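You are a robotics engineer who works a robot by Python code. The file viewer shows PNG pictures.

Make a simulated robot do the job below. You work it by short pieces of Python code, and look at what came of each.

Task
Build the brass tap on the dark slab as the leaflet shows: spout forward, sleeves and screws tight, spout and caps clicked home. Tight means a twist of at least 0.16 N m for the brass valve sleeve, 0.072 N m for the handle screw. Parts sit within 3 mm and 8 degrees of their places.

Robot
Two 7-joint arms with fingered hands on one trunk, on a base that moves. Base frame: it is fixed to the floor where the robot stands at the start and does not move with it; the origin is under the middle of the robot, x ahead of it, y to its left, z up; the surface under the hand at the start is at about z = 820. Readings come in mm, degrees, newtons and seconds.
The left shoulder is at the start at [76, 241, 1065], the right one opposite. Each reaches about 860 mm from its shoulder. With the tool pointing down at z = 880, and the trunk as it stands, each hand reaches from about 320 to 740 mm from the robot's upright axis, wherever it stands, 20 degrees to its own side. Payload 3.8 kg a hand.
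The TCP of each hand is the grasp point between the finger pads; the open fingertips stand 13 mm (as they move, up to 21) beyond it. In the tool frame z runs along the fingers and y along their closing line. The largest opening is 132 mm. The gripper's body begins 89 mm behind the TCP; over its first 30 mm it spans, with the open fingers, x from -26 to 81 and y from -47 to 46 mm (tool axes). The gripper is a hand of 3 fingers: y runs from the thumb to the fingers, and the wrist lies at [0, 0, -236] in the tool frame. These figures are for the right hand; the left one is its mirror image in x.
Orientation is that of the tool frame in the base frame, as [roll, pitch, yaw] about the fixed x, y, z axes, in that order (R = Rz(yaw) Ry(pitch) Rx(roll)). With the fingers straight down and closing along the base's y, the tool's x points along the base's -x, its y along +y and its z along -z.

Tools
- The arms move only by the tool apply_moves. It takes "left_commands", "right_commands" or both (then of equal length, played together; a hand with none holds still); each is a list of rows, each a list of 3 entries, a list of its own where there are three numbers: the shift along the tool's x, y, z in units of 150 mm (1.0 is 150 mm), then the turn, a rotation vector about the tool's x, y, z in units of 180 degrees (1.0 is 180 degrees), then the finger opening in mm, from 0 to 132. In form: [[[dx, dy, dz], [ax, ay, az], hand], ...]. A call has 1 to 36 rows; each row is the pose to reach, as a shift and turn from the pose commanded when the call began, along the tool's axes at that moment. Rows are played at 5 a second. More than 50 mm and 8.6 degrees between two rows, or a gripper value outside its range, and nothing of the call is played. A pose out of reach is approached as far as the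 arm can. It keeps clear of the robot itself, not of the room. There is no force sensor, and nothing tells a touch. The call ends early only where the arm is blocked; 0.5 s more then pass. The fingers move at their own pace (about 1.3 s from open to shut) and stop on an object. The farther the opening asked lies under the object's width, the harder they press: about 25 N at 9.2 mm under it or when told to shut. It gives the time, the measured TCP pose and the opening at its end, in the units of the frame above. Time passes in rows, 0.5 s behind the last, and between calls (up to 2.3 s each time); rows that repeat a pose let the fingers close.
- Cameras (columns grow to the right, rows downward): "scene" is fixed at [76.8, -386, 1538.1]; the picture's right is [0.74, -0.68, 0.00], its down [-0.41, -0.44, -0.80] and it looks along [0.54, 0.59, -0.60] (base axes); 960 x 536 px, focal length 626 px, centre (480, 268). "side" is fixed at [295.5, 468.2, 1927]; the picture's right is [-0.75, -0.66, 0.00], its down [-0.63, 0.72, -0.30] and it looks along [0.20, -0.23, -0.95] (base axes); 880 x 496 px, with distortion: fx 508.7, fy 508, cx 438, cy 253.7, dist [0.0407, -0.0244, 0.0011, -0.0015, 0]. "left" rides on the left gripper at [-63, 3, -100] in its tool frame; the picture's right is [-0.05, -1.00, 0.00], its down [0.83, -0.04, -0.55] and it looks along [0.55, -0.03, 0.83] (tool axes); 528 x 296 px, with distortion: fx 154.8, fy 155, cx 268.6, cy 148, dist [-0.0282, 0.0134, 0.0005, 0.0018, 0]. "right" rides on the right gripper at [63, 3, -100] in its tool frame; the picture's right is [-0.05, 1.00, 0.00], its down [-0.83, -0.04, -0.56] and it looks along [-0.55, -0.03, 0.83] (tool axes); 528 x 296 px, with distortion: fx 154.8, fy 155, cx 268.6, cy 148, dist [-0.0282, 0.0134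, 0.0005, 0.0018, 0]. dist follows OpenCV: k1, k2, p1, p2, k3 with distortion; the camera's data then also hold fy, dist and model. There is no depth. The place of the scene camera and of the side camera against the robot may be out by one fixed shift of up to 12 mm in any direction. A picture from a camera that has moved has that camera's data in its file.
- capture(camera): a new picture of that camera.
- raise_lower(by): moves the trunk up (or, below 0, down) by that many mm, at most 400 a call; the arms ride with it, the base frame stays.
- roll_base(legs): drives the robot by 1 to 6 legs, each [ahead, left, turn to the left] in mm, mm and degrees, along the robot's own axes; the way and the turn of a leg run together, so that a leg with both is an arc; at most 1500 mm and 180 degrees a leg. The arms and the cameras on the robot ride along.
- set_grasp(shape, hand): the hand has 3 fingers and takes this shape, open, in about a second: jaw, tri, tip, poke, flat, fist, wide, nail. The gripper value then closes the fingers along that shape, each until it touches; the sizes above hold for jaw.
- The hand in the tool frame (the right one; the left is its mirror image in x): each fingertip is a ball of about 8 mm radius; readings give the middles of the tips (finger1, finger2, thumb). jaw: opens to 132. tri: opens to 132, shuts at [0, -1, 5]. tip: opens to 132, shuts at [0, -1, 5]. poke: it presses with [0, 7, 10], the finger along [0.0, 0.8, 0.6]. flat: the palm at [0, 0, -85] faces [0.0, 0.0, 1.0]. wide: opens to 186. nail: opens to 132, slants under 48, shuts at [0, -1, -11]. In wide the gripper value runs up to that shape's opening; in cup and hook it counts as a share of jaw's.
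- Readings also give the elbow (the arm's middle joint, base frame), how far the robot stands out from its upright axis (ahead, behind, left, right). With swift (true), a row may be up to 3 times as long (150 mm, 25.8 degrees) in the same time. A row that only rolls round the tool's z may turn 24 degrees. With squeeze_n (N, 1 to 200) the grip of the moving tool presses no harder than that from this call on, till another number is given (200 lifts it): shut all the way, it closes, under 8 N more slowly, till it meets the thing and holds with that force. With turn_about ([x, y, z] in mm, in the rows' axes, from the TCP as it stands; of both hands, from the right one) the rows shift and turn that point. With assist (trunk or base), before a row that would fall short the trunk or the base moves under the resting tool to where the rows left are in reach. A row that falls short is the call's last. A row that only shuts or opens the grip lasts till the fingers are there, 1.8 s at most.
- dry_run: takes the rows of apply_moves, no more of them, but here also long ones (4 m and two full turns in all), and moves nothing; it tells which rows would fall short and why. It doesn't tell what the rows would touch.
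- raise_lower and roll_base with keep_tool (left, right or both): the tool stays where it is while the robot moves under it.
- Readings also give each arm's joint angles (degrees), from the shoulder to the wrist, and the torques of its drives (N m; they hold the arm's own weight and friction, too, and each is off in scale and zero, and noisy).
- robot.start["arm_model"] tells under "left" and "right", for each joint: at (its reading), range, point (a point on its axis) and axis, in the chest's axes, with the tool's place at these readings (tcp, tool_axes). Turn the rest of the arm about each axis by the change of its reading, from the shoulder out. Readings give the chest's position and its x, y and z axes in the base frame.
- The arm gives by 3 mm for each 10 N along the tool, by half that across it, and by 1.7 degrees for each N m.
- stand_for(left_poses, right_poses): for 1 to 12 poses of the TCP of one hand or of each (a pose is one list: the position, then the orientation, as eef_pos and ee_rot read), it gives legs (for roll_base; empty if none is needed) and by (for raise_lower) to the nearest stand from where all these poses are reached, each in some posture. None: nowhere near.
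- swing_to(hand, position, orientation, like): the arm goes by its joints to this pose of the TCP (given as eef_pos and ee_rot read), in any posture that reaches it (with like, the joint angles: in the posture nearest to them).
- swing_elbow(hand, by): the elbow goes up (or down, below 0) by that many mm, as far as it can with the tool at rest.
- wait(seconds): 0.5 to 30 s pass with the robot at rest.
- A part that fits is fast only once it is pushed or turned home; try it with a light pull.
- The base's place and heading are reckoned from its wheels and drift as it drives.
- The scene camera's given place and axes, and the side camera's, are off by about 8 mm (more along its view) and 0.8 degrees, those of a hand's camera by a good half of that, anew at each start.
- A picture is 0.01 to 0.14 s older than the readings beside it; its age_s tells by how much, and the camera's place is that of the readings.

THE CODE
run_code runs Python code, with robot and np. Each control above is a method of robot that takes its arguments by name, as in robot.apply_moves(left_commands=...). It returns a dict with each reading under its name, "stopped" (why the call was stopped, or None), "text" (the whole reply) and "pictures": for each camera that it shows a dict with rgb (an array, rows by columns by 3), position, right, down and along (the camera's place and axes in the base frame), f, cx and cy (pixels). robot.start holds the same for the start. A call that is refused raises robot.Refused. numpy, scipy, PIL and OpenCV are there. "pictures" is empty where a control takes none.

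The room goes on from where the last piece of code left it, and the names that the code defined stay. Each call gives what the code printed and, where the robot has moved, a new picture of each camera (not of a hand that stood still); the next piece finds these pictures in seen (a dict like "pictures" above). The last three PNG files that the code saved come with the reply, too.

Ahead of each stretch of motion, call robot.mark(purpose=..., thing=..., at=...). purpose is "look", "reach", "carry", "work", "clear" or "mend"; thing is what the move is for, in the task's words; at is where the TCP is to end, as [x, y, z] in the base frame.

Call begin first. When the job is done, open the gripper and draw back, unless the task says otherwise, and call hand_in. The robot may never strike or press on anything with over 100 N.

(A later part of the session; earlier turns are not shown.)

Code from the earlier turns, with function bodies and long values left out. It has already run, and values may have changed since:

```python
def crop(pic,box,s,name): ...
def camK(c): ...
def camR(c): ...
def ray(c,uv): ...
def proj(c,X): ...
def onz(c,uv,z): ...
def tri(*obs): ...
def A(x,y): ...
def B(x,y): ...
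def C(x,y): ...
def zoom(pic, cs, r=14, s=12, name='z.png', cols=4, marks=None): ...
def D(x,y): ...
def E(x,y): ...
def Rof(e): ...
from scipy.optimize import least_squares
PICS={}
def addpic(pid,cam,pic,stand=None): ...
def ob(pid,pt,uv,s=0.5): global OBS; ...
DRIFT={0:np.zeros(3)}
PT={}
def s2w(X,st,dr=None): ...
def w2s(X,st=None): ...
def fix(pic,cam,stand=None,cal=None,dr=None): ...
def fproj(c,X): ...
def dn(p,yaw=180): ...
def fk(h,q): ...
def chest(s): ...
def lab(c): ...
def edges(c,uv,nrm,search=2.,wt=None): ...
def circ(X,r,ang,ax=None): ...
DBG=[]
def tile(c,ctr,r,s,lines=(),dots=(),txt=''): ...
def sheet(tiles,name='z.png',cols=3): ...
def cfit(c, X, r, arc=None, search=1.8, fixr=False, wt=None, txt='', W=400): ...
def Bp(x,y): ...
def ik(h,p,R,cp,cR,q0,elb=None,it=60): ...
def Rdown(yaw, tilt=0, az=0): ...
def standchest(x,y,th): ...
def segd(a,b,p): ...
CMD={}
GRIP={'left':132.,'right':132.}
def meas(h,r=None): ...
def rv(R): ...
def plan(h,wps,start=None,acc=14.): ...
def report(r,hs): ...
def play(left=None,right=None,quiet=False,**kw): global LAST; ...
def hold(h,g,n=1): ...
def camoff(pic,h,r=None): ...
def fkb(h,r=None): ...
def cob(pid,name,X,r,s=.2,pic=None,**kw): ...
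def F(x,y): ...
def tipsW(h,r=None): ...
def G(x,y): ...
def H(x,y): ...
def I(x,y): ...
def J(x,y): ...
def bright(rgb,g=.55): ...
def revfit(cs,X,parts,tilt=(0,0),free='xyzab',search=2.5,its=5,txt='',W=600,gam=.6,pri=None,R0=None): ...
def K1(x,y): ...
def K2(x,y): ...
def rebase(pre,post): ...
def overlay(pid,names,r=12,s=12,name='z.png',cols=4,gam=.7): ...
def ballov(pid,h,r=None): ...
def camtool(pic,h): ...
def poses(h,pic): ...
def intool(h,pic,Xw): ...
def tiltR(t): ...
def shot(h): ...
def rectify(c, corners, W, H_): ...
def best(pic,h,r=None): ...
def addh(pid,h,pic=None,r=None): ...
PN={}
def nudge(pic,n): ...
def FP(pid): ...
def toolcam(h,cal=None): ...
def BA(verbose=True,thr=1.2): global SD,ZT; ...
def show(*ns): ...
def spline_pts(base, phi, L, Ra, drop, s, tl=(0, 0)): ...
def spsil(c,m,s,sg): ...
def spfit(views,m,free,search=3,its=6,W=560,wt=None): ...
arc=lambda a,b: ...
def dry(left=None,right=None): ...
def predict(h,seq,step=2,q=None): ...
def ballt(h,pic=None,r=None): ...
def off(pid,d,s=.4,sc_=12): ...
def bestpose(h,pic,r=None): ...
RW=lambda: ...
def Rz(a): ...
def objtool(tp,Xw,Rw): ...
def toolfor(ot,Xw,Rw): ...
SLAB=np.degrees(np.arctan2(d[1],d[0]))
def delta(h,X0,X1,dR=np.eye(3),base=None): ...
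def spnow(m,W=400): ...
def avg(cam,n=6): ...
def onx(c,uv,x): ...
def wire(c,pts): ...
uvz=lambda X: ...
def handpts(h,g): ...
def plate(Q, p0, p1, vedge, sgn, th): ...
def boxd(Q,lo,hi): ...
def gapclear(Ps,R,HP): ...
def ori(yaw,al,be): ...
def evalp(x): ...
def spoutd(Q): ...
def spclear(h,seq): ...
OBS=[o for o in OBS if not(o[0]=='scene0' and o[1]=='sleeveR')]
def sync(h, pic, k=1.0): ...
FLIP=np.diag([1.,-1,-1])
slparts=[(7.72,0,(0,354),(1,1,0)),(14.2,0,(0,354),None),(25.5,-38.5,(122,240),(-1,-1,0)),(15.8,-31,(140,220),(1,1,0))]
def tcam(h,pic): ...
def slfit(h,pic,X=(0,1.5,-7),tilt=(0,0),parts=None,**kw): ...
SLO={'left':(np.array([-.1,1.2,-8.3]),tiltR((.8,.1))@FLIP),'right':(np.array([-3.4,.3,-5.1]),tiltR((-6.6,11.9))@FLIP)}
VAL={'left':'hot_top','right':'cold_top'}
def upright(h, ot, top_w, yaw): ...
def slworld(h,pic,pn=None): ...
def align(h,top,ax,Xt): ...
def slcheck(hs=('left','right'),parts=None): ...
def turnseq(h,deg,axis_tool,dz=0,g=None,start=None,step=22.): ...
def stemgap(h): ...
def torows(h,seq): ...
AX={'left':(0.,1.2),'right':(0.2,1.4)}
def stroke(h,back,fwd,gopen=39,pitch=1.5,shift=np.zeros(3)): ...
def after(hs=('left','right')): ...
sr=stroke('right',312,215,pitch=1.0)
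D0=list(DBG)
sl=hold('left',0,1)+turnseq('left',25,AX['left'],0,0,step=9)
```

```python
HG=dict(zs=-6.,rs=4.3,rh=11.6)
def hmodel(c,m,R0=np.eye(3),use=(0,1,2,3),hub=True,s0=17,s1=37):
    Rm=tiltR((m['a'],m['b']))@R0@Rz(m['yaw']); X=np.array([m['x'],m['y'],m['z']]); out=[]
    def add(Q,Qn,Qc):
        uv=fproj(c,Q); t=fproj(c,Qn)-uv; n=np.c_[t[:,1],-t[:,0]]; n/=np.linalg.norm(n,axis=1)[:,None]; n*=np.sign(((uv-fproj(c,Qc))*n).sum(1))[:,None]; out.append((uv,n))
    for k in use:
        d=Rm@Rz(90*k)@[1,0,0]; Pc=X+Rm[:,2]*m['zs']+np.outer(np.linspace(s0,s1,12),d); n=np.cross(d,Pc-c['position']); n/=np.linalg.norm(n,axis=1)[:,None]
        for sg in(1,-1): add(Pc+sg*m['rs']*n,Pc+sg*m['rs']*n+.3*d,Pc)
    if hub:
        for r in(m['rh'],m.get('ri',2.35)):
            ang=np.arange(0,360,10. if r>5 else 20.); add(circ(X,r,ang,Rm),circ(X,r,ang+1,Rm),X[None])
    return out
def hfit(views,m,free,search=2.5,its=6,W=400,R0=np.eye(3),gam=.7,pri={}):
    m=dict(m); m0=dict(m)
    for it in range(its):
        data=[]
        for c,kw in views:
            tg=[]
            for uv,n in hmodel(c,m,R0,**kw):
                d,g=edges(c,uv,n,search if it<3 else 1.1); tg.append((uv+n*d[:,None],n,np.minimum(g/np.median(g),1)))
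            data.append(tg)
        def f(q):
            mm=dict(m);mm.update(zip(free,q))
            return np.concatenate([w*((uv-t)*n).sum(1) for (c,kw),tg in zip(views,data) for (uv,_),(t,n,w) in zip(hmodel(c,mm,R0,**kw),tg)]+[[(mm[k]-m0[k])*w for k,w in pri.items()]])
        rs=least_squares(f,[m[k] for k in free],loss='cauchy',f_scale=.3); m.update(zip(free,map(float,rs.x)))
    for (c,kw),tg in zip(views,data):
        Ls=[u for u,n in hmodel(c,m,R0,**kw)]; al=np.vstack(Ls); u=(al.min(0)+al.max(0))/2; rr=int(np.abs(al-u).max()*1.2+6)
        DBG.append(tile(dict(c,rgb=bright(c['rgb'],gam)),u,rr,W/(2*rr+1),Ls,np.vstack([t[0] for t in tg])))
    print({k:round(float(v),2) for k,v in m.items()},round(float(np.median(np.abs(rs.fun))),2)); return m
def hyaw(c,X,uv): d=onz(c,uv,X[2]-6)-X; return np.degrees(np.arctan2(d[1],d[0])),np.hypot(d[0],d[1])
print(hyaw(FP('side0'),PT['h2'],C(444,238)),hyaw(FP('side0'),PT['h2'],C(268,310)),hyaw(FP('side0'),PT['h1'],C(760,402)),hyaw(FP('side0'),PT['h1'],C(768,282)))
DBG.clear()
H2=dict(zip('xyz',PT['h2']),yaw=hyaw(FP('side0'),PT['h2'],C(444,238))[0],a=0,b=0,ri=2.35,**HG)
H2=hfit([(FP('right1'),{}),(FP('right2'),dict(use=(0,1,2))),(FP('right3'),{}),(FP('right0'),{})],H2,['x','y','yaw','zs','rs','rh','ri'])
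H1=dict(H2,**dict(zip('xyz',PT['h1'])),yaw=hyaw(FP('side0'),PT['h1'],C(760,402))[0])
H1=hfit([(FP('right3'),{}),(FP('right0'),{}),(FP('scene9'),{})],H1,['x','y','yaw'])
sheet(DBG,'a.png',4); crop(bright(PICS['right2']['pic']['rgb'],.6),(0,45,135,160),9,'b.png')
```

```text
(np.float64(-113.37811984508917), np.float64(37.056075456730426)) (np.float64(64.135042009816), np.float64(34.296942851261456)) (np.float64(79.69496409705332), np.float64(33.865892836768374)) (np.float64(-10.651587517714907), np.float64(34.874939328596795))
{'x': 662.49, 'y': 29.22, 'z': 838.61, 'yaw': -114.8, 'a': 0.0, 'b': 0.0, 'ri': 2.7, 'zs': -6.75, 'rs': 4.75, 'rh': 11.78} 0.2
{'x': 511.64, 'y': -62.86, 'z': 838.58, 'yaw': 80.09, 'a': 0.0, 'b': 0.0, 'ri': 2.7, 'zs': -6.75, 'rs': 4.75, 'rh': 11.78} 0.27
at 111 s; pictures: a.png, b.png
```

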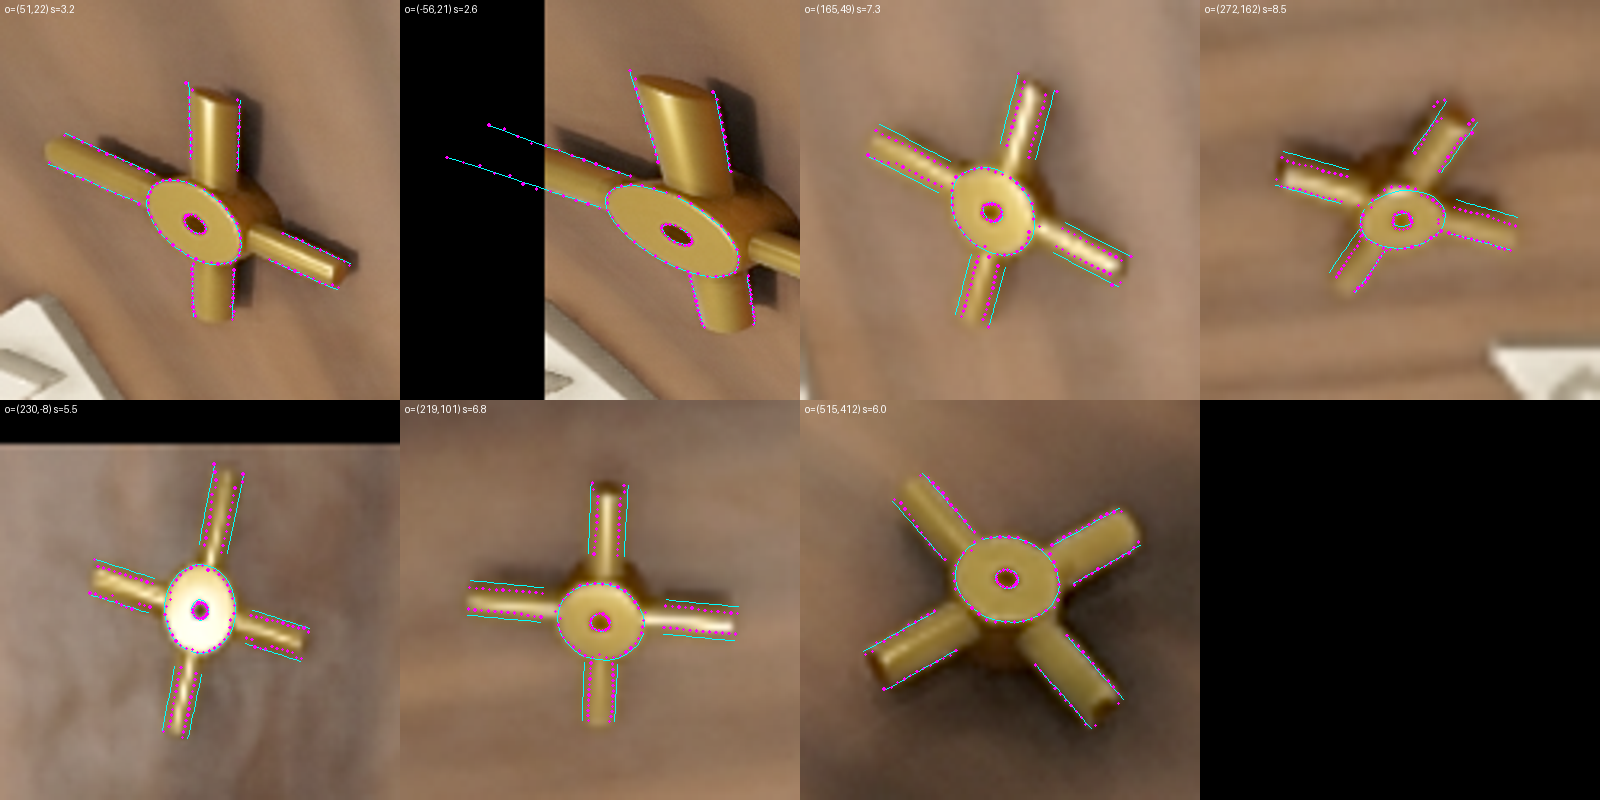

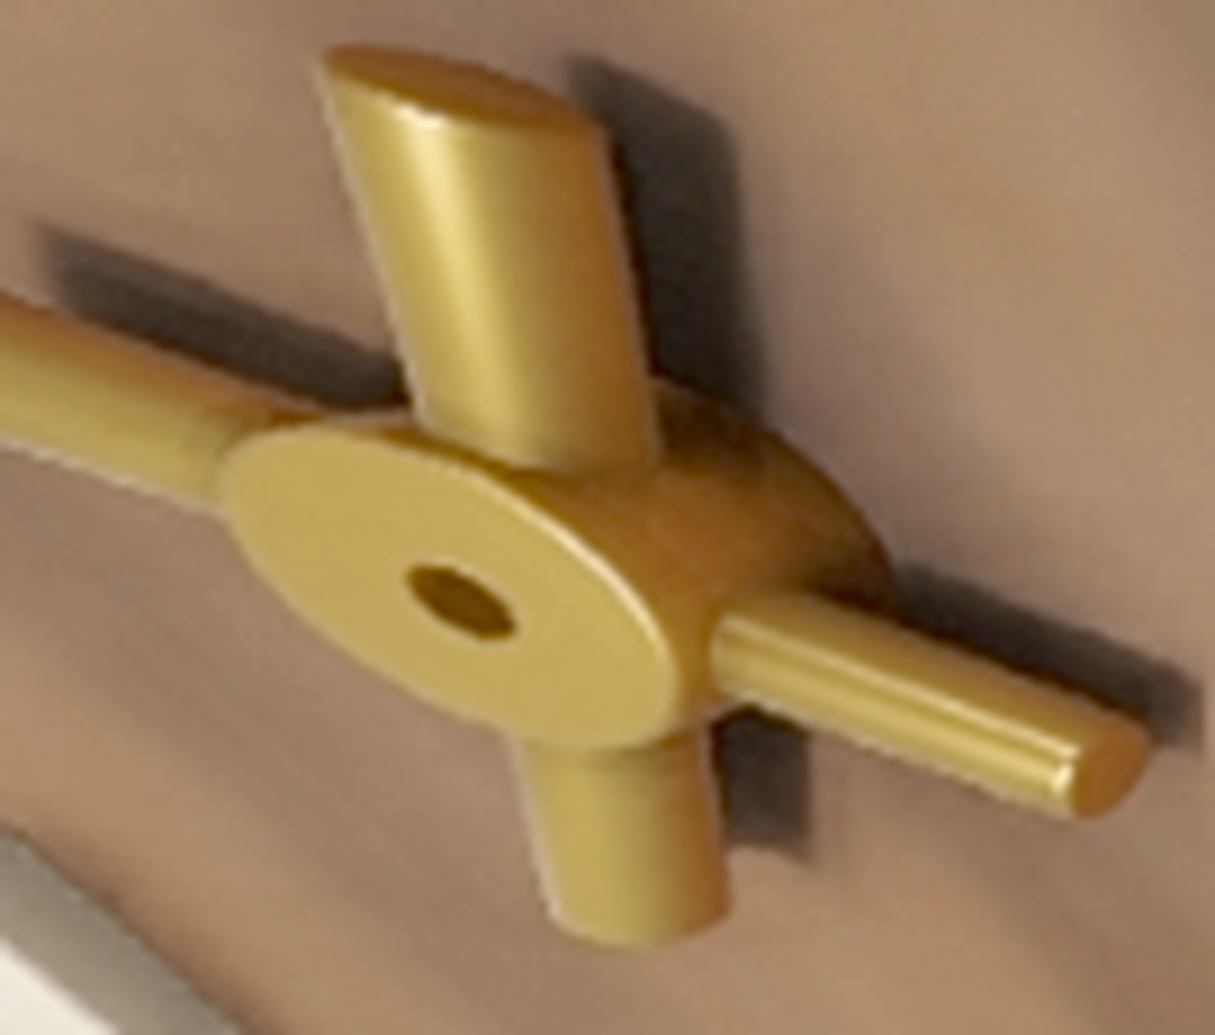

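```python
robot.mark(purpose='reach',thing='cross handle for the cold valve',at=[668,31,836])
h2s=w2s([H2['x'],H2['y'],H2['z']]); R2=Rdown(H2['yaw']+135-DRIFT[1][2]); G2=np.r_[h2s[:2],836]-R2@[0,-4.5,0]; print(G2)
p,R=CMD['right']; GRIP['right']=50; sr=[(p,R,50)]
sr+=plan('right',[dict(p=p+[0,0,62],b=25,v=30),dict(p=[695,110,950],R=R2,b=60),dict(p=G2+[0,0,45],v=34)],acc=10)
sl=hold('left',44,1)
print(spclear('right',sr))
if dry(sl,sr): r=play(sl,sr)
```

```text
[670.3  31.2 836. ]
[ 12.  12.  12.  11.  28.  61.  99. 137. 170. 197. 216. 230. 239. 242.]
every row is in reach
left t=114.6 p=[674.8 482.4 914.5] err=[-1.   0.5 -0.1] rerr=[-0.1, 0.16, 0.1] w=43.2 elb=[427.3, 658.3, 1161.1]
   q=[120.0, 84.6, -85.3, 105.1, -75.3, 85.3, -80.4] tips=[[-11.7, 29.8, 5.7], [11.6, 29.6, 5.9], [0.0, -30.3, 4.7]]
   tq=[10.91, 2.58, 6.26, -1.15, -0.06, 0.02, -0.02]
right t=114.6 p=[666.9  29.9 884. ] err=[-3.4 -1.3  3. ] rerr=[-0.14, 0.38, 0.01] w=50.2 elb=[565.5, -239.5, 1198.2]
   q=[133.1, 71.0, -100.8, 117.4, 105.8, -73.9, 54.9] tips=[[12.1, 33.3, 4.6], [-11.6, 34.2, 6.2], [0.0, -33.6, 3.2]]
   tq=[11.41, 2.53, 5.51, -1.94, 0.01, 0.03, 0.06]
at 115 s; pictures: scene, right, left, side
```

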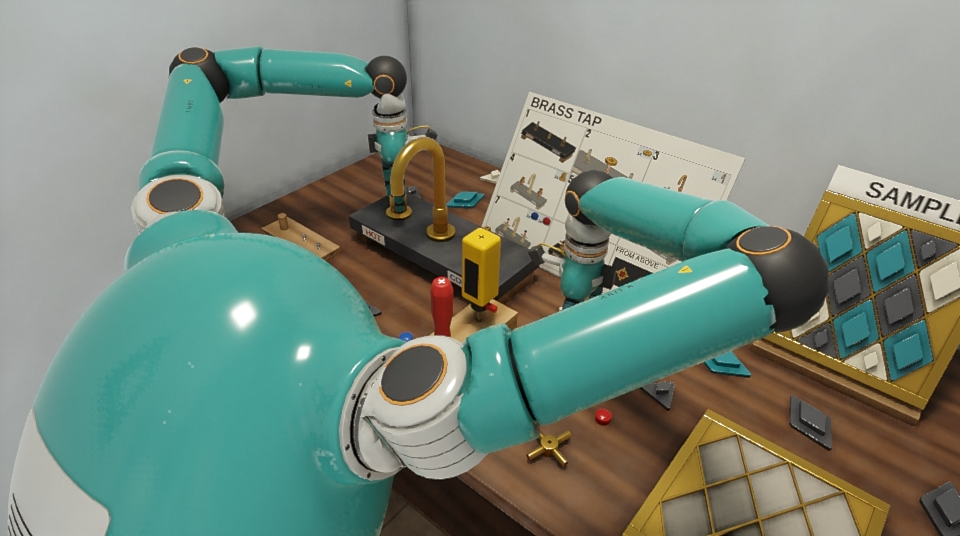

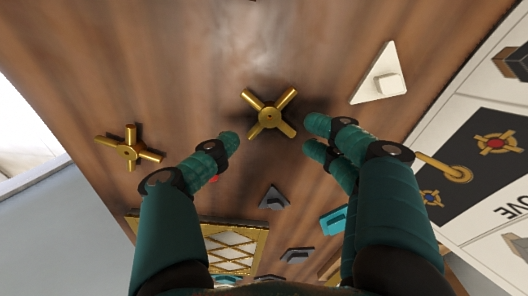

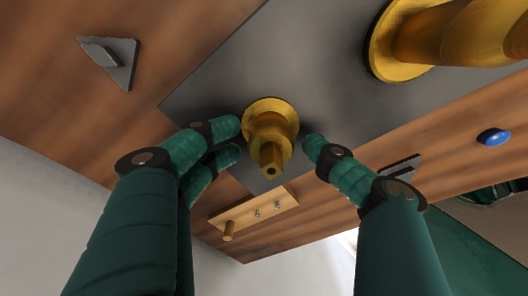

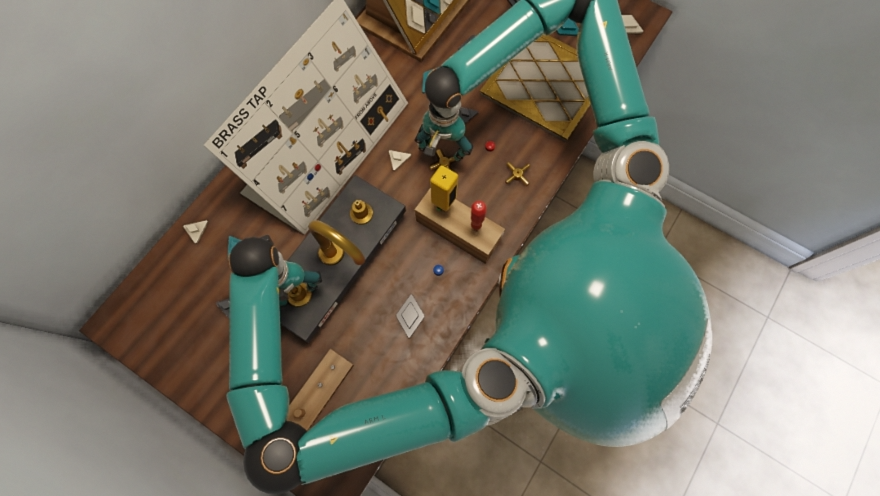

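```python
cr=addh('right17','right',seen['right']); poses('right',seen['right']); DBG.clear()
cob('right17','h2',PT['h2'],2.6,wt=(1,1,0),search=2.5,s=.3); cob('right17','h1',PT['h1'],11.7,search=2,s=.4); BA(verbose=False); show('h2','h1'); print(PN['right17'])
cr=FP('right17'); H2.update(zip('xyz',PT['h2'])); H2=hfit([(cr,{})],H2,['x','y','yaw','zs','rs','rh'],W=500); sheet(DBG,'a.png')
def handpose(pid):
    e=PICS[pid]; pic=nudge(e['pic'],PN[pid]) if pid in PN else e['pic']; return camtool(pic,e['cam'])
tp=handpose('right17'); print(tp[0],CMD['right'][0])
CMD['right']=(tp[0],tp[1])
h2s=w2s([H2['x'],H2['y'],H2['z']]); R2=Rdown(H2['yaw']+135-DRIFT[1][2]); G2=np.r_[h2s[:2],H2['z']-2.6]-R2@[0,-4.5,0]; print(G2)
r=play(right=plan('right',[dict(p=G2+[0,0,22],R=R2,v=14),dict(p=G2,v=8)],acc=6))
pic=shot('right'); DBG.clear()
def hintool(h,pic,m,free=('x','y','z','yaw'),**kw): return hfit([(tcam(h,pic),{})],m,list(free),R0=FLIP,W=600,**kw)
HT=hintool('right',pic,dict(H2,x=0,y=-4.5,z=-2.6,yaw=45),search=3); sheet(DBG,'b.png')
```

```text
right cam [665.2  29.  884.1] read [666.9  29.9 884. ] fk [667.   29.4 883.6] cmd [670.3  31.2 881. ] | rot vs cmd [[-0.17, 0.34, -0.06], [-0.14, 0.38, 0.01], [-0.16, 0.19, 0.02]]
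right17 h2 [269.3 115.6] [660.8  30.7 838.6] 1.23 0.07
right17 h1 [126.4 152.4] [509.9 -63.  838.6] 11.79 0.07
h2 w [661.9  29.2 838.6] sd [0.5 0.4 0.5] stand [665.4  30.1 838.6]
h1 w [511.2 -62.8 838.6] sd [0.5 0.4 0.5] stand [514.5 -61.6 838.6]
[ 0.5 -0.5 -0.  -0.  -0.  -0. ]
{'x': 662.29, 'y': 27.83, 'z': 838.56, 'yaw': -114.88, 'a': 0.0, 'b': 0.0, 'ri': 2.7, 'zs': -6.69, 'rs': 4.7, 'rh': 11.76} 0.14
[666.6  29.  884. ] [670.3  31.2 881. ]
[670.   30.3 836. ]
right t=116.5 p=[672.4  28.8 836. ] err=[ 2.4 -1.5  0. ] rerr=[0.09, 0.03, 0.09] w=50.2 elb=[578.5, -234.4, 1177.9]
   q=[128.4, 68.8, -103.9, 116.8, 100.2, -68.1, 56.0] tips=[[12.1, 33.3, 4.6], [-11.6, 34.2, 6.2], [0.0, -33.6, 3.2]]
   tq=[11.91, 3.48, 5.9, -1.15, -0.04, 0.14, 0.01]
{'x': 2.72, 'y': -6.37, 'z': -4.45, 'yaw': 45.01, 'a': 0.0, 'b': 0.0, 'ri': 2.7, 'zs': -6.69, 'rs': 4.7, 'rh': 11.76} 0.13
at 116 s; pictures: scene, right, side, a.png, b.png
```

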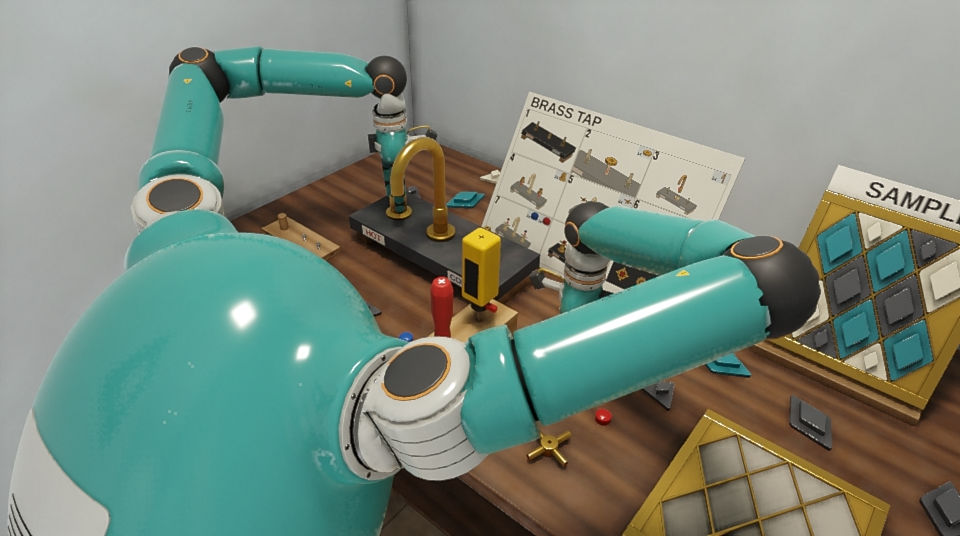

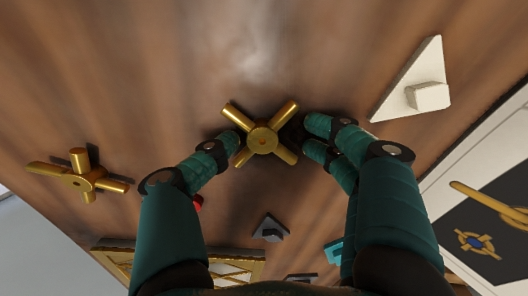

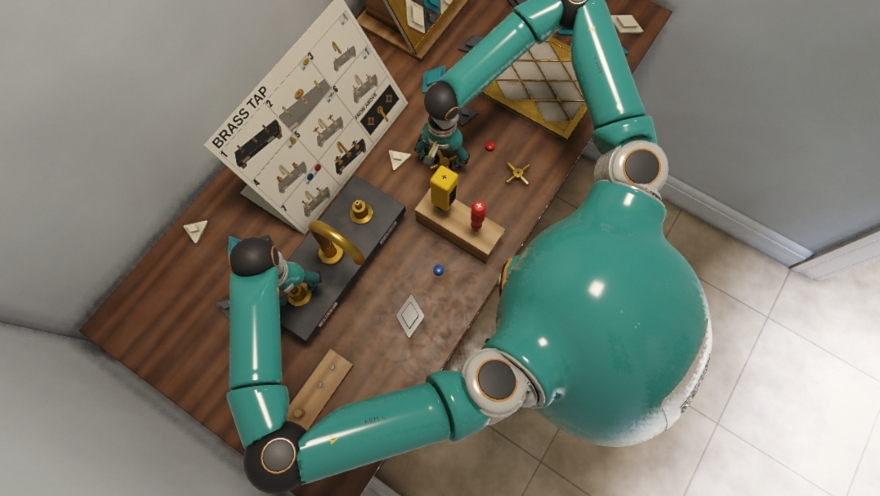

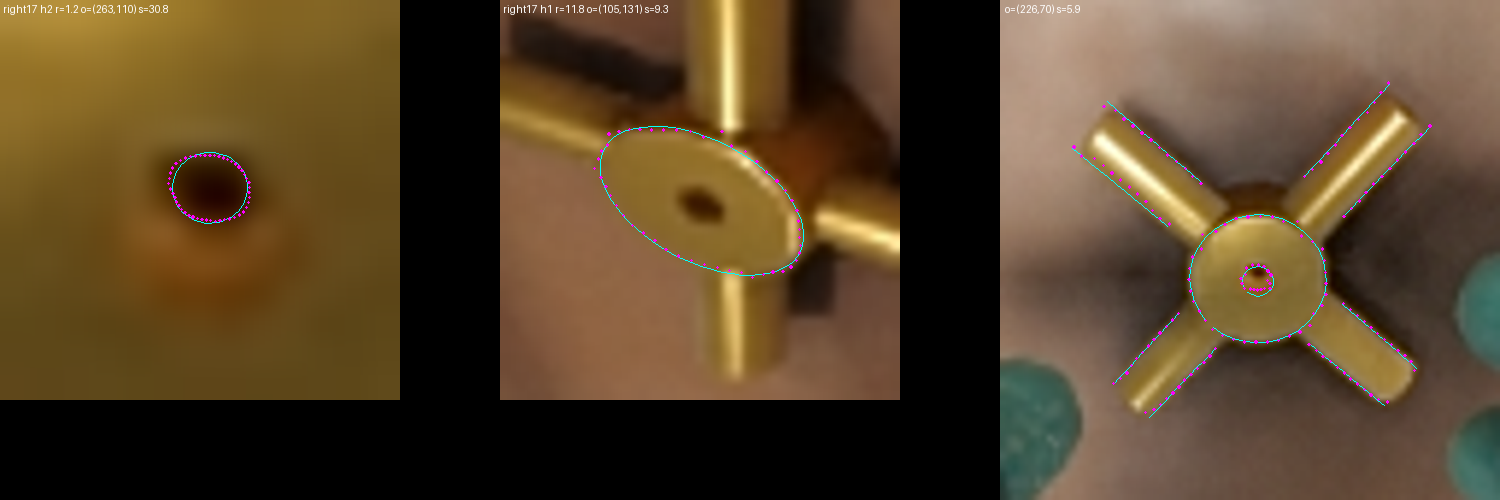

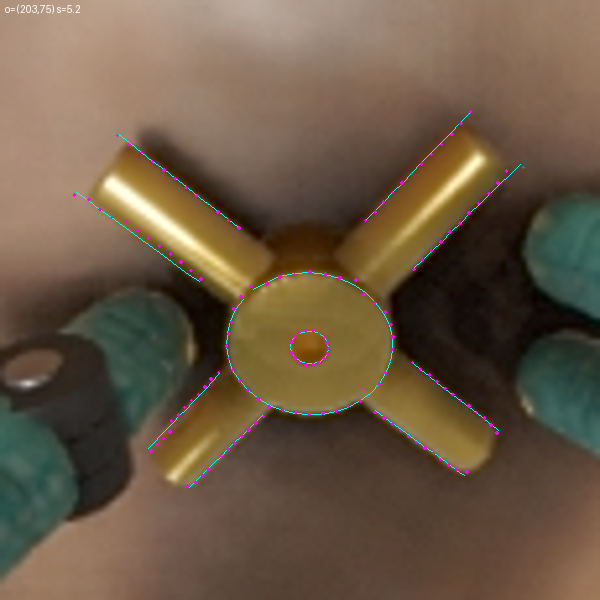

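```python
OBS=[o for o in OBS if not(o[0]=='right17' and o[1]=='h2')]
p,R=CMD['right']; p1=p+R@[2.2,-1.8,-.9]
r=play(right=[(p1,R,50),(p1,R,0),(p1,R,0),(p1,R,0)],squeeze_n=10)
DBG.clear(); HT=hintool('right',shot('right'),dict(HT,x=0,y=-4.5,z=-3),search=3)
robot.mark(purpose='carry',thing='cross handle for the cold valve',at=[707,268,945])
r=play(right=plan('right',[dict(p=p1+[0,0,22],v=9)],acc=6))
HT=hintool('right',shot('right'),HT,free=('x','y','z','yaw','a','b'),search=2); sheet(DBG,'a.png',2)
```

```text
right t=118.3 p=[670.2  31.8 833.6] err=[ 2.7  0.1 -3.3] rerr=[0.09, 0.03, 0.09] w=30.1 elb=[579.1, -232.8, 1174.9]
   q=[128.4, 68.6, -103.9, 117.1, 100.1, -68.0, 56.5] tips=[[12.4, 21.8, 5.3], [-11.5, 21.3, 5.3], [-0.3, -24.3, 3.1]]
   tq=[12.09, 3.73, 6.11, -1.82, -0.04, 0.15, 0.08]
{'x': 0.22, 'y': -5.02, 'z': -4.46, 'yaw': 45.29, 'a': 0.0, 'b': 0.0, 'ri': 2.7, 'zs': -6.69, 'rs': 4.7, 'rh': 11.76} 0.21
right t=120.1 p=[670.4  32.6 856.8] err=[ 2.9  0.9 -2.1] rerr=[0.09, 0.03, 0.09] w=29.7 elb=[569.8, -233.7, 1184.8]
   q=[130.2, 69.7, -102.3, 117.1, 102.5, -70.5, 55.6] tips=[[12.4, 21.8, 5.3], [-11.5, 21.3, 5.3], [-0.3, -24.3, 3.1]]
   tq=[12.3, 2.83, 5.49, -1.81, -0.12, 0.19, 0.09]
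{'x': -0.44, 'y': -5.23, 'z': -3.14, 'yaw': 45.64, 'a': -1.21, 'b': -2.24, 'ri': 2.7, 'zs': -6.69, 'rs': 4.7, 'rh': 11.76} 0.18
at 120 s; pictures: scene, right, side, a.png
```

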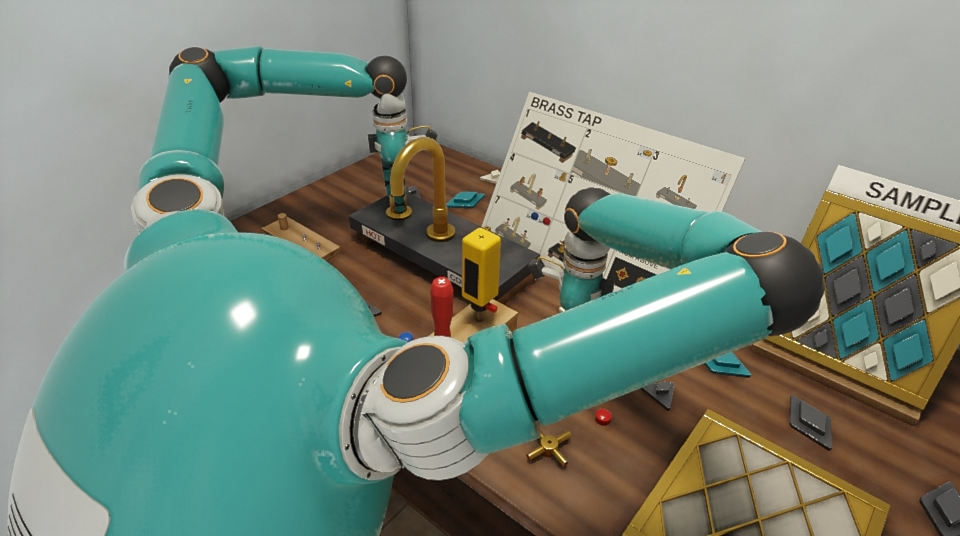

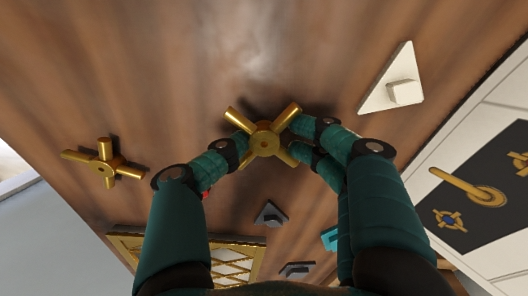

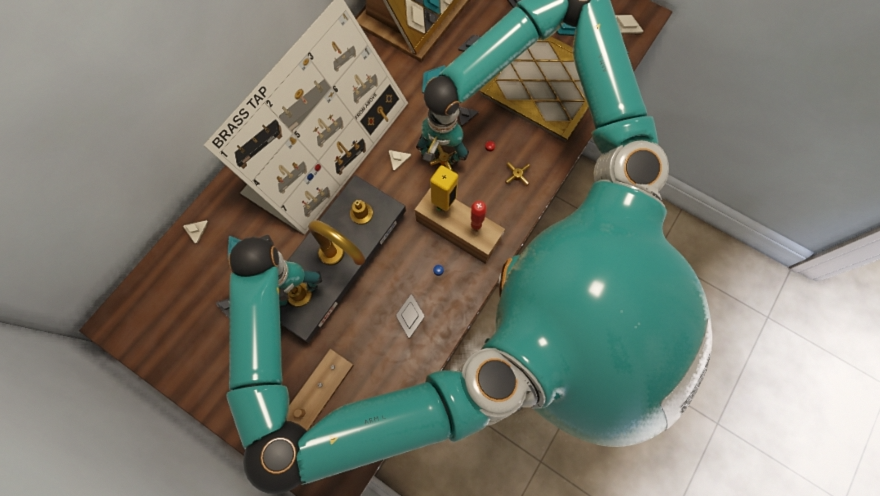

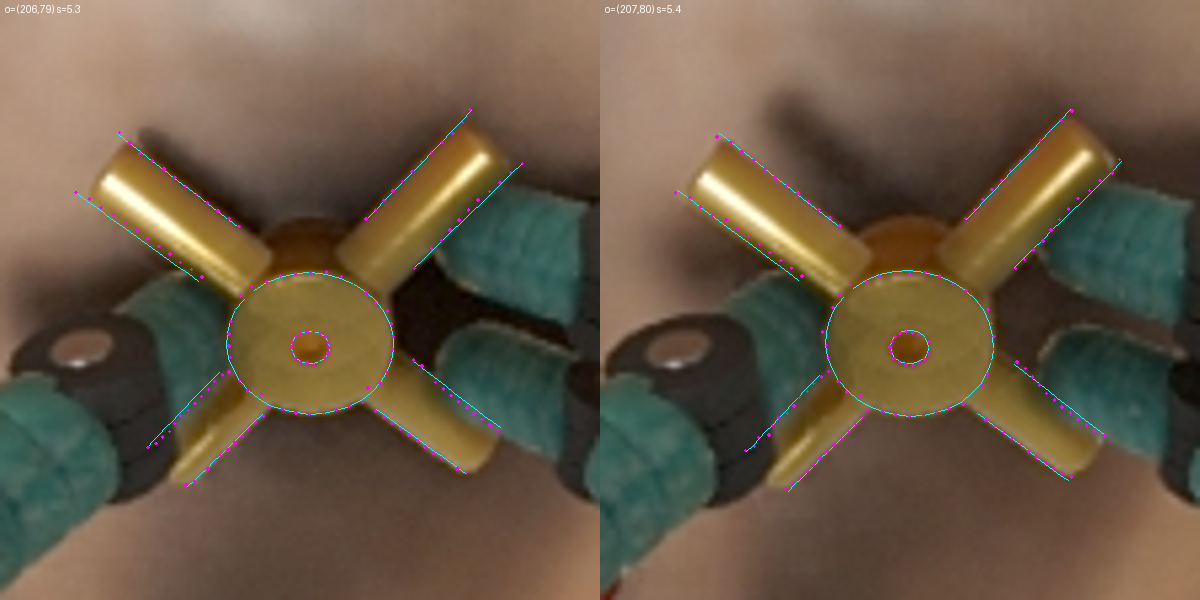

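```python
_hm=hmodel
def hmodel(c,m,R0=np.eye(3),use=(0,1,2,3),hub=True,s0=17,s1=33,bottom=False,skip=()):
    out=_hm(c,m,R0,use,hub,s0,s1); out=[o for i,o in enumerate(out) if i not in skip]
    if bottom:
        Rm=tiltR((m['a'],m['b']))@R0; X=np.array([m['x'],m['y'],m['z']])-Rm[:,2]*m.get('hh',18.); v=Rm.T@(c['position']-X); ang=np.degrees(np.arctan2(v[1],v[0]))+np.arange(-28,29,3.5)
        uv=fproj(c,circ(X,m['rh'],ang,Rm)); t=fproj(c,circ(X,m['rh'],ang+1,Rm))-uv; n=np.c_[t[:,1],-t[:,0]]; n/=np.linalg.norm(n,axis=1)[:,None]; n*=np.sign(((uv-proj(c,X))*n).sum(1))[:,None]; out.append((uv,n))
    return out
DBG.clear()
def hintool(h,pic,m,free=('x','y','z','yaw','a','b'),kw2=dict(bottom=True),**kw): return hfit([(tcam(h,pic),kw2)],m,list(free),R0=FLIP,W=500,**kw)
Href=hintool('right',pic,dict(HT,x=2.7,y=-6.4,z=-4.4,a=0,b=0,yaw=45,hh=18.),free=('x','y','z','yaw','hh','rs','zs'),search=1.5)
hintool('right',pic,Href,search=1.5)
HT=hintool('right',seen['right'],dict(Href,x=0,y=-5),search=1.5,pri={'x':2}); sheet(DBG,'a.png')
def hobj(m): return np.array([m['x'],m['y'],m['z']]),tiltR((m['a'],m['b']))@FLIP@Rz(m['yaw'])
def htarget(h,m,ztop,yaw_near):
    ot=hobj(m); best_=None
    for k in range(4):
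        p,R=toolfor(ot,np.r_[PT[VAL[h] if h in VAL else h][:2],ztop],Rz(SLAB+90*k)); e=np.linalg.norm(rv(R@Rdown(yaw_near).T))
        if best_ is None or e<best_[0]: best_=(e,p,R)
    return best_[1:]
sync('right',seen['right'])
pt,Rt=htarget('right',HT,942.8+18+30,52); p,R=CMD['right']
sr=plan('right',[dict(p=p+[8,10,70],b=40),dict(p=pt+[0,-70,8],R=Rt,b=50),dict(p=pt,v=30)],acc=8); print(len(sr),spclear('right',sr))
if dry(right=sr): r=play(right=sr)
```

```text
{'x': 2.71, 'y': -6.39, 'z': -4.39, 'yaw': 44.98, 'a': 0.0, 'b': 0.0, 'ri': 2.7, 'zs': -6.63, 'rs': 4.74, 'rh': 11.76, 'hh': 17.66} 0.11
{'x': 2.74, 'y': -6.33, 'z': -4.41, 'yaw': 44.79, 'a': 0.7, 'b': -0.15, 'ri': 2.7, 'zs': -6.63, 'rs': 4.74, 'rh': 11.76, 'hh': 17.66} 0.1
{'x': 0.21, 'y': -5.24, 'z': -4.15, 'yaw': 45.95, 'a': -2.04, 'b': -1.39, 'ri': 2.7, 'zs': -6.63, 'rs': 4.74, 'rh': 11.76, 'hh': 17.66} 0.16
13 [245. 242. 238. 231. 208. 175. 142. 112.  86.  62.  43.  31.  28.]
every row is in reach
right t=123.1 p=[706.9 271.3 985.1] err=[-1.3  2.8 -1.4] rerr=[0.14, -0.22, -0.04] w=29.7 elb=[597.5, -2.1, 1209.0]
   q=[140.3, 28.1, -89.3, 66.5, 118.1, -91.2, 20.9] tips=[[12.4, 21.8, 5.3], [-11.5, 21.3, 5.3], [-0.1, -22.9, 2.8]]
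   tq=[16.26, 7.08, 5.9, -2.59, -0.01, 0.25, 0.04]
at 123 s; pictures: scene, right, side, a.png
```

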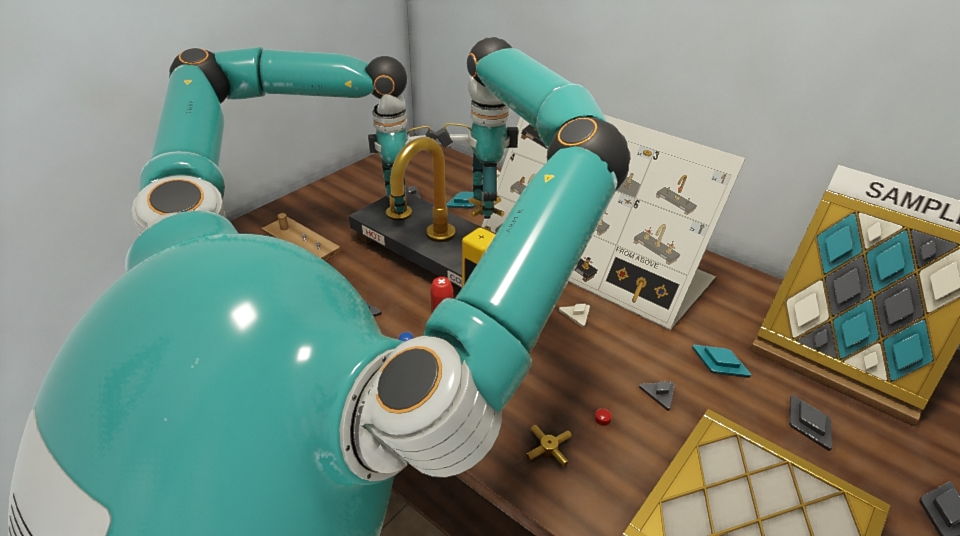

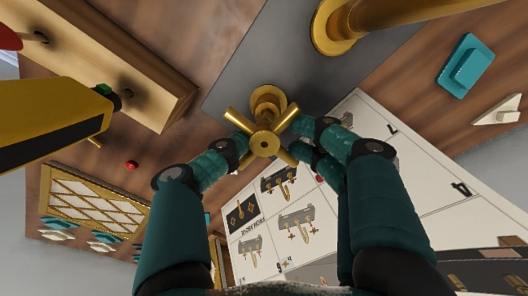

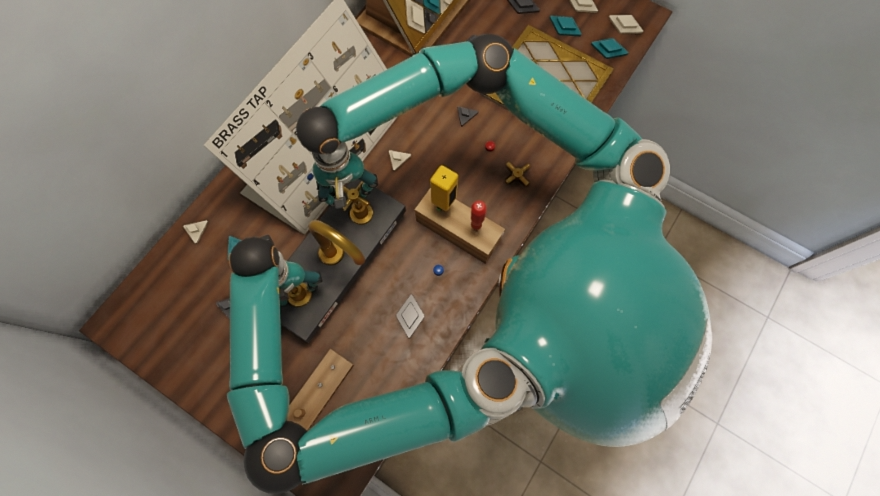

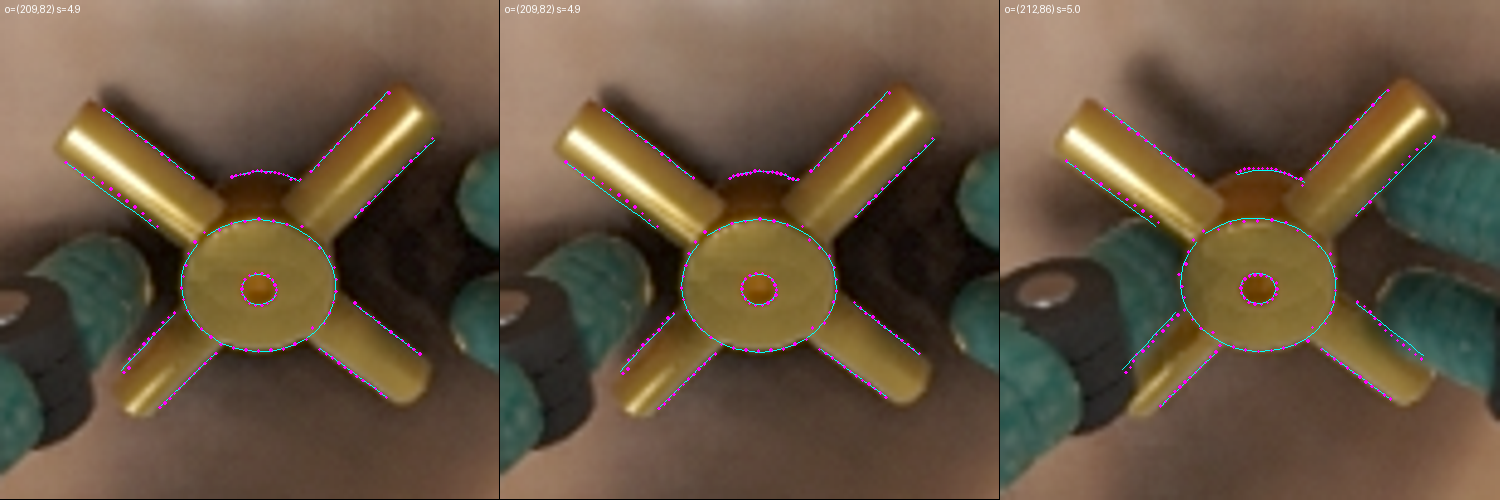

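```python
print(slparts)
crop(dict(rgb=bright(seen['right']['rgb'],.7)),(150,30,390,270),4,'a.png')
```

```text
[(7.72, 0, (0, 354), (1, 1, 0)), (14.2, 0, (0, 354), None), (25.5, -38.5, (122, 240), (-1, -1, 0)), (15.8, -31, (140, 220), (1, 1, 0))]
at 123 s; pictures: a.png
```

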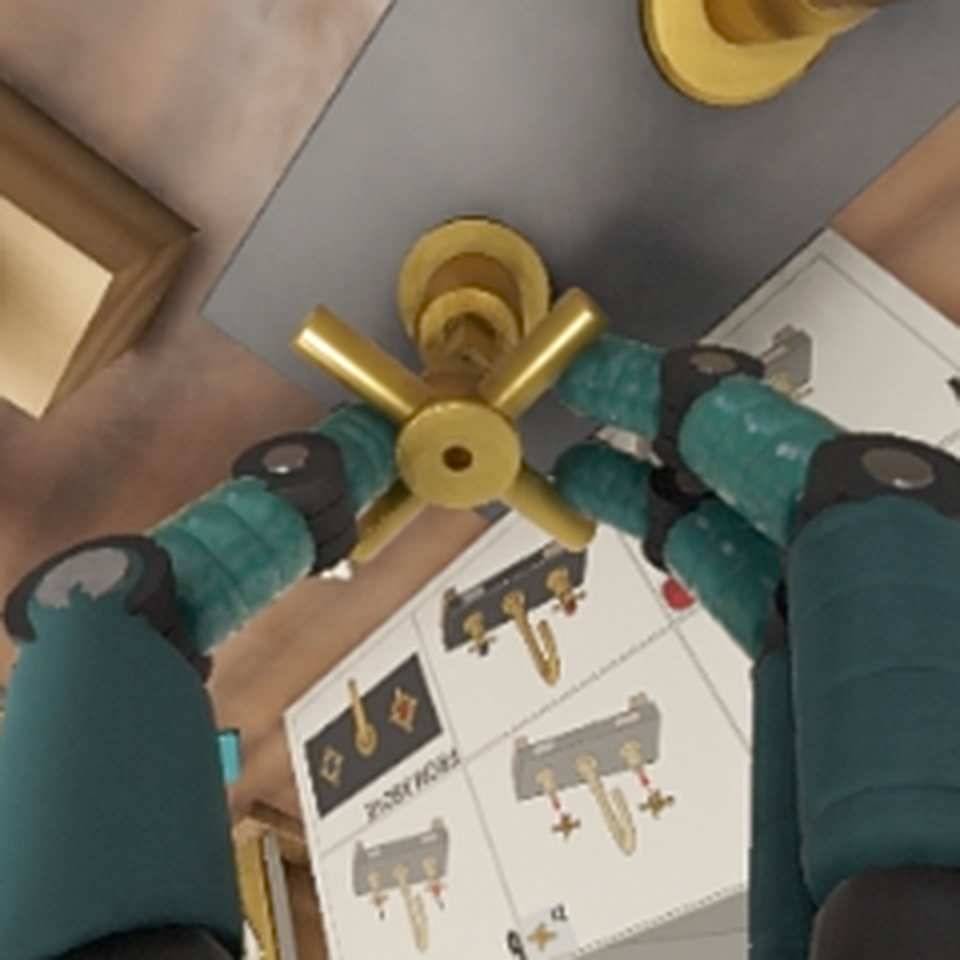

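```python
DBG.clear()
pic=avg('right',6)
HT2=hintool('right',pic,HT,search=1.5,pri={'x':2})
tp=bestpose('right',pic)
print(tp[0], CMD['right'][0])
st=objtool(tp,np.r_[PT['cold_top'][:2],922.4],np.eye(3))
print('expected sleeve top in tool',st[0].round(2), st[1][:,2].round(3))
ax=st[1][:,2]
tl=(np.degrees(np.arcsin(ax[1])),-np.degrees(np.arcsin(ax[0])))
print(tl,(tiltR(tl)@FLIP)[:,2])
parts=[(14.2,0,(100,260),None),(25.5,-38.5,(75,285),(-1,-1,0)),(15.8,-31,(140,220),(1,1,0))]
f,Rs_,e=slfit('right',pic,X=st[0],tilt=tl,parts=parts,free='xyz',search=2.5)
print(f.round(2),e)
sheet(DBG,'a.png',2)
```

```text
{'x': -0.35, 'y': -5.05, 'z': -3.69, 'yaw': 46.16, 'a': -2.2, 'b': -1.0, 'ri': 2.7, 'zs': -6.63, 'rs': 4.74, 'rh': 11.76, 'hh': 17.66} 0.17
[706.8 270.5 986.1] [708.2 268.5 986.5]
expected sleeve top in tool [-3.7 -3.7 63.8] [ 0. -0. -1.]
(np.float64(-1.8573434009514505), np.float64(-1.2724577292301764)) [ 0. -0. -1.]
[-5.3 -3.9 69.  -1.9 -1.3] 0.14
at 123 s; pictures: a.png
```

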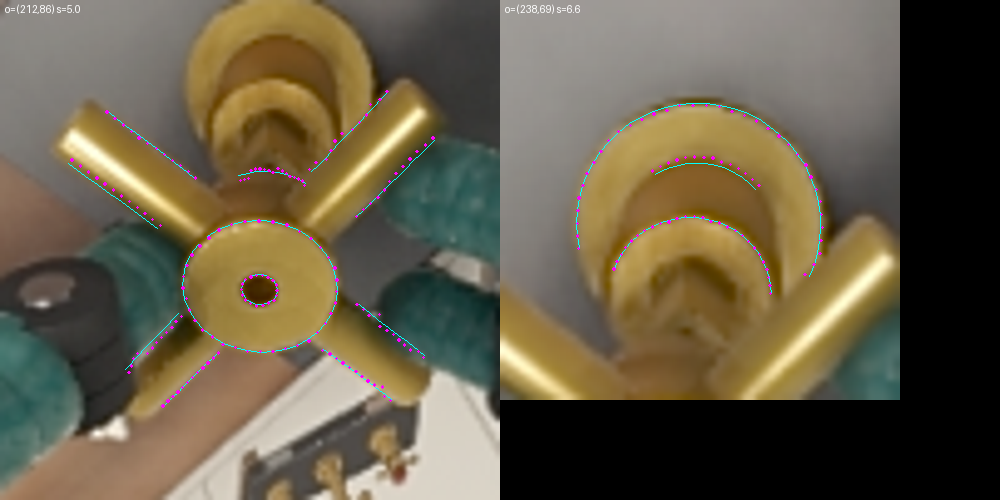

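```python
DBG.clear()
def relvalve(h,pic,name,m,parts=None,ztop=922.4,tp=None):
    tp=bestpose(h,pic) if tp is None else tp
    st=objtool(tp,np.r_[PT[name][:2],ztop],np.eye(3)); ax=st[1][:,2]
    tl=(np.degrees(np.arcsin(ax[1])),-np.degrees(np.arcsin(ax[0])))
    parts=[(14.2,0,(100,260),None),(25.5,-38.5,(80,280),(-1,-1,0))] if parts is None else parts
    f,Rs_,e=slfit(h,pic,X=st[0],tilt=tl,parts=parts,free='xy',search=2.5)
    print('expected',st[0].round(2),'fit',f.round(2),e)
    o,Ro=hobj(m); bot=o-Ro[:,2]*m['hh']
    s=(bot-f[:3])@Rs_[:,2]; off_=bot-(f[:3]+Rs_[:,2]*s)
    print('hub bottom above sleeve top',round(s,2),'offset tool',off_.round(2),'world',(tp[1]@off_).round(2))
    Rw_=RW()@tp[1]@Ro; print('handle axis',np.degrees(Rw_[:2,2]).round(2),'yaw-SLAB',round((np.degrees(np.arctan2(Rw_[1,0],Rw_[0,0]))-SLAB+45)%90-45,2))
    return tp[1]@off_,s
np.set_printoptions(precision=2,suppress=True)
o_,s_=relvalve('right',pic,'cold_top',HT2)
print(htarget('right',HT2,990.5,52))
print(CMD['right'])
print(meas('right'))
sheet(DBG,'a.png',2)
sc=avg('scene',4); sd=avg('side',4)
u=proj(fix(sc,'scene'),PT['cold_top']); print(u)
crop(dict(rgb=bright(sc['rgb'],.7)),(int(u[0]-50),int(u[1]-70),int(u[0]+50),int(u[1]+30)),8,'b.png')
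```

```text
expected [-3.66 -3.73 63.81] fit [-4.17 -3.94 63.81 -1.86 -1.27] 0.21
hub bottom above sleeve top 49.91 offset tool [2.41 1.18 0.02] world [-1.15  2.42  0.  ]
handle axis [-0.   -0.44] yaw-SLAB 0.2
(array([707.69, 268.66, 986.62]), array([[-0.78,  0.62, -0.04],
       [ 0.62,  0.78, -0.02],
       [ 0.02, -0.04, -1.  ]]))
(array([708.2 , 268.48, 986.46]), array([[-0.78,  0.62, -0.04],
       [ 0.62,  0.78, -0.01],
       [ 0.02, -0.04, -1.  ]]))
(array([706.9, 271.3, 985.1]), array([[-0.78,  0.62, -0.04],
       [ 0.62,  0.78, -0.01],
       [ 0.02, -0.03, -1.  ]]))
[486.81 226.85]
at 123 s; pictures: a.png, b.png
```

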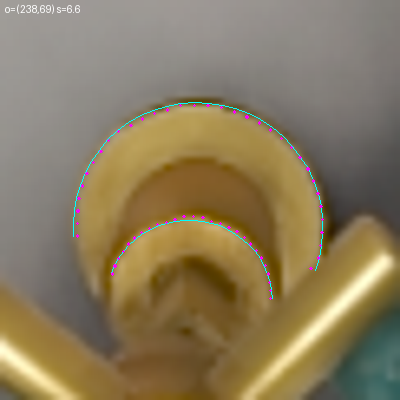

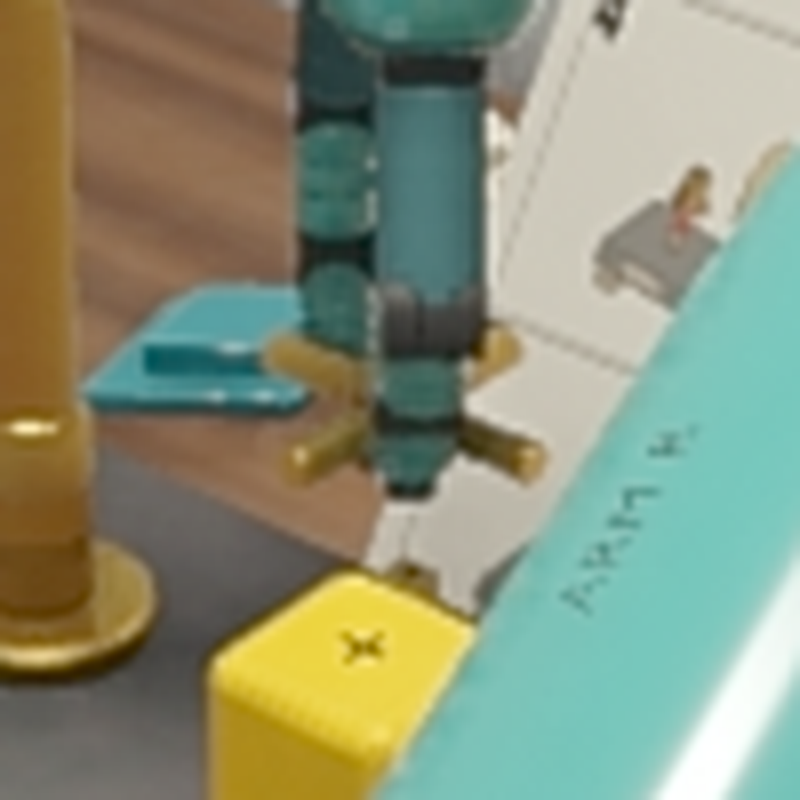

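```python
p,R=CMD['right']
tgt=p-0.85*o_+[0,0,-26.5]
robot.mark(purpose='carry',thing='cross handle to the cold valve stem',at=tgt.tolist())
s=plan('right',[dict(p=tgt,v=12)])
r=play(right=s)
DBG.clear()
pic=avg('right',6)
HT3=hintool('right',pic,HT2,search=1.5,pri={'x':2})
o_,s_=relvalve('right',pic,'cold_top',HT3,parts=[(14.2,0,(125,235),None),(25.5,-38.5,(110,250),(-1,-1,0))])
sheet(DBG,'a.png',2)
```

```text
right t=124.2 p=[708.7 266.5 960.8] err=[-0.48  0.08  0.84] rerr=[0.14, -0.22, -0.04] w=29.7 elb=[604.9, -8.6, 1201.0]
   q=[139.3, 28.8, -91.5, 68.9, 117.9, -88.0, 21.2] tips=[[12.4, 21.8, 5.3], [-11.5, 21.3, 5.3], [-0.1, -22.9, 2.8]]
   tq=[16.49, 5.45, 5.16, -2.71, 0.0, 0.13, 0.14]
{'x': -0.36, 'y': -5.04, 'z': -3.64, 'yaw': 46.04, 'a': -2.06, 'b': -0.97, 'ri': 2.7, 'zs': -6.63, 'rs': 4.74, 'rh': 11.76, 'hh': 17.66} 0.19
expected [ 0.67 -2.63 38.87] fit [ 0.87 -3.68 38.87 -1.91 -1.3 ] 0.21
hub bottom above sleeve top 24.84 offset tool [-2.1   0.11 -0.05] world [ 1.71 -1.22 -0.  ]
handle axis [ 0.17 -0.32] yaw-SLAB 0.03
at 124 s; pictures: scene, right, side, a.png
```

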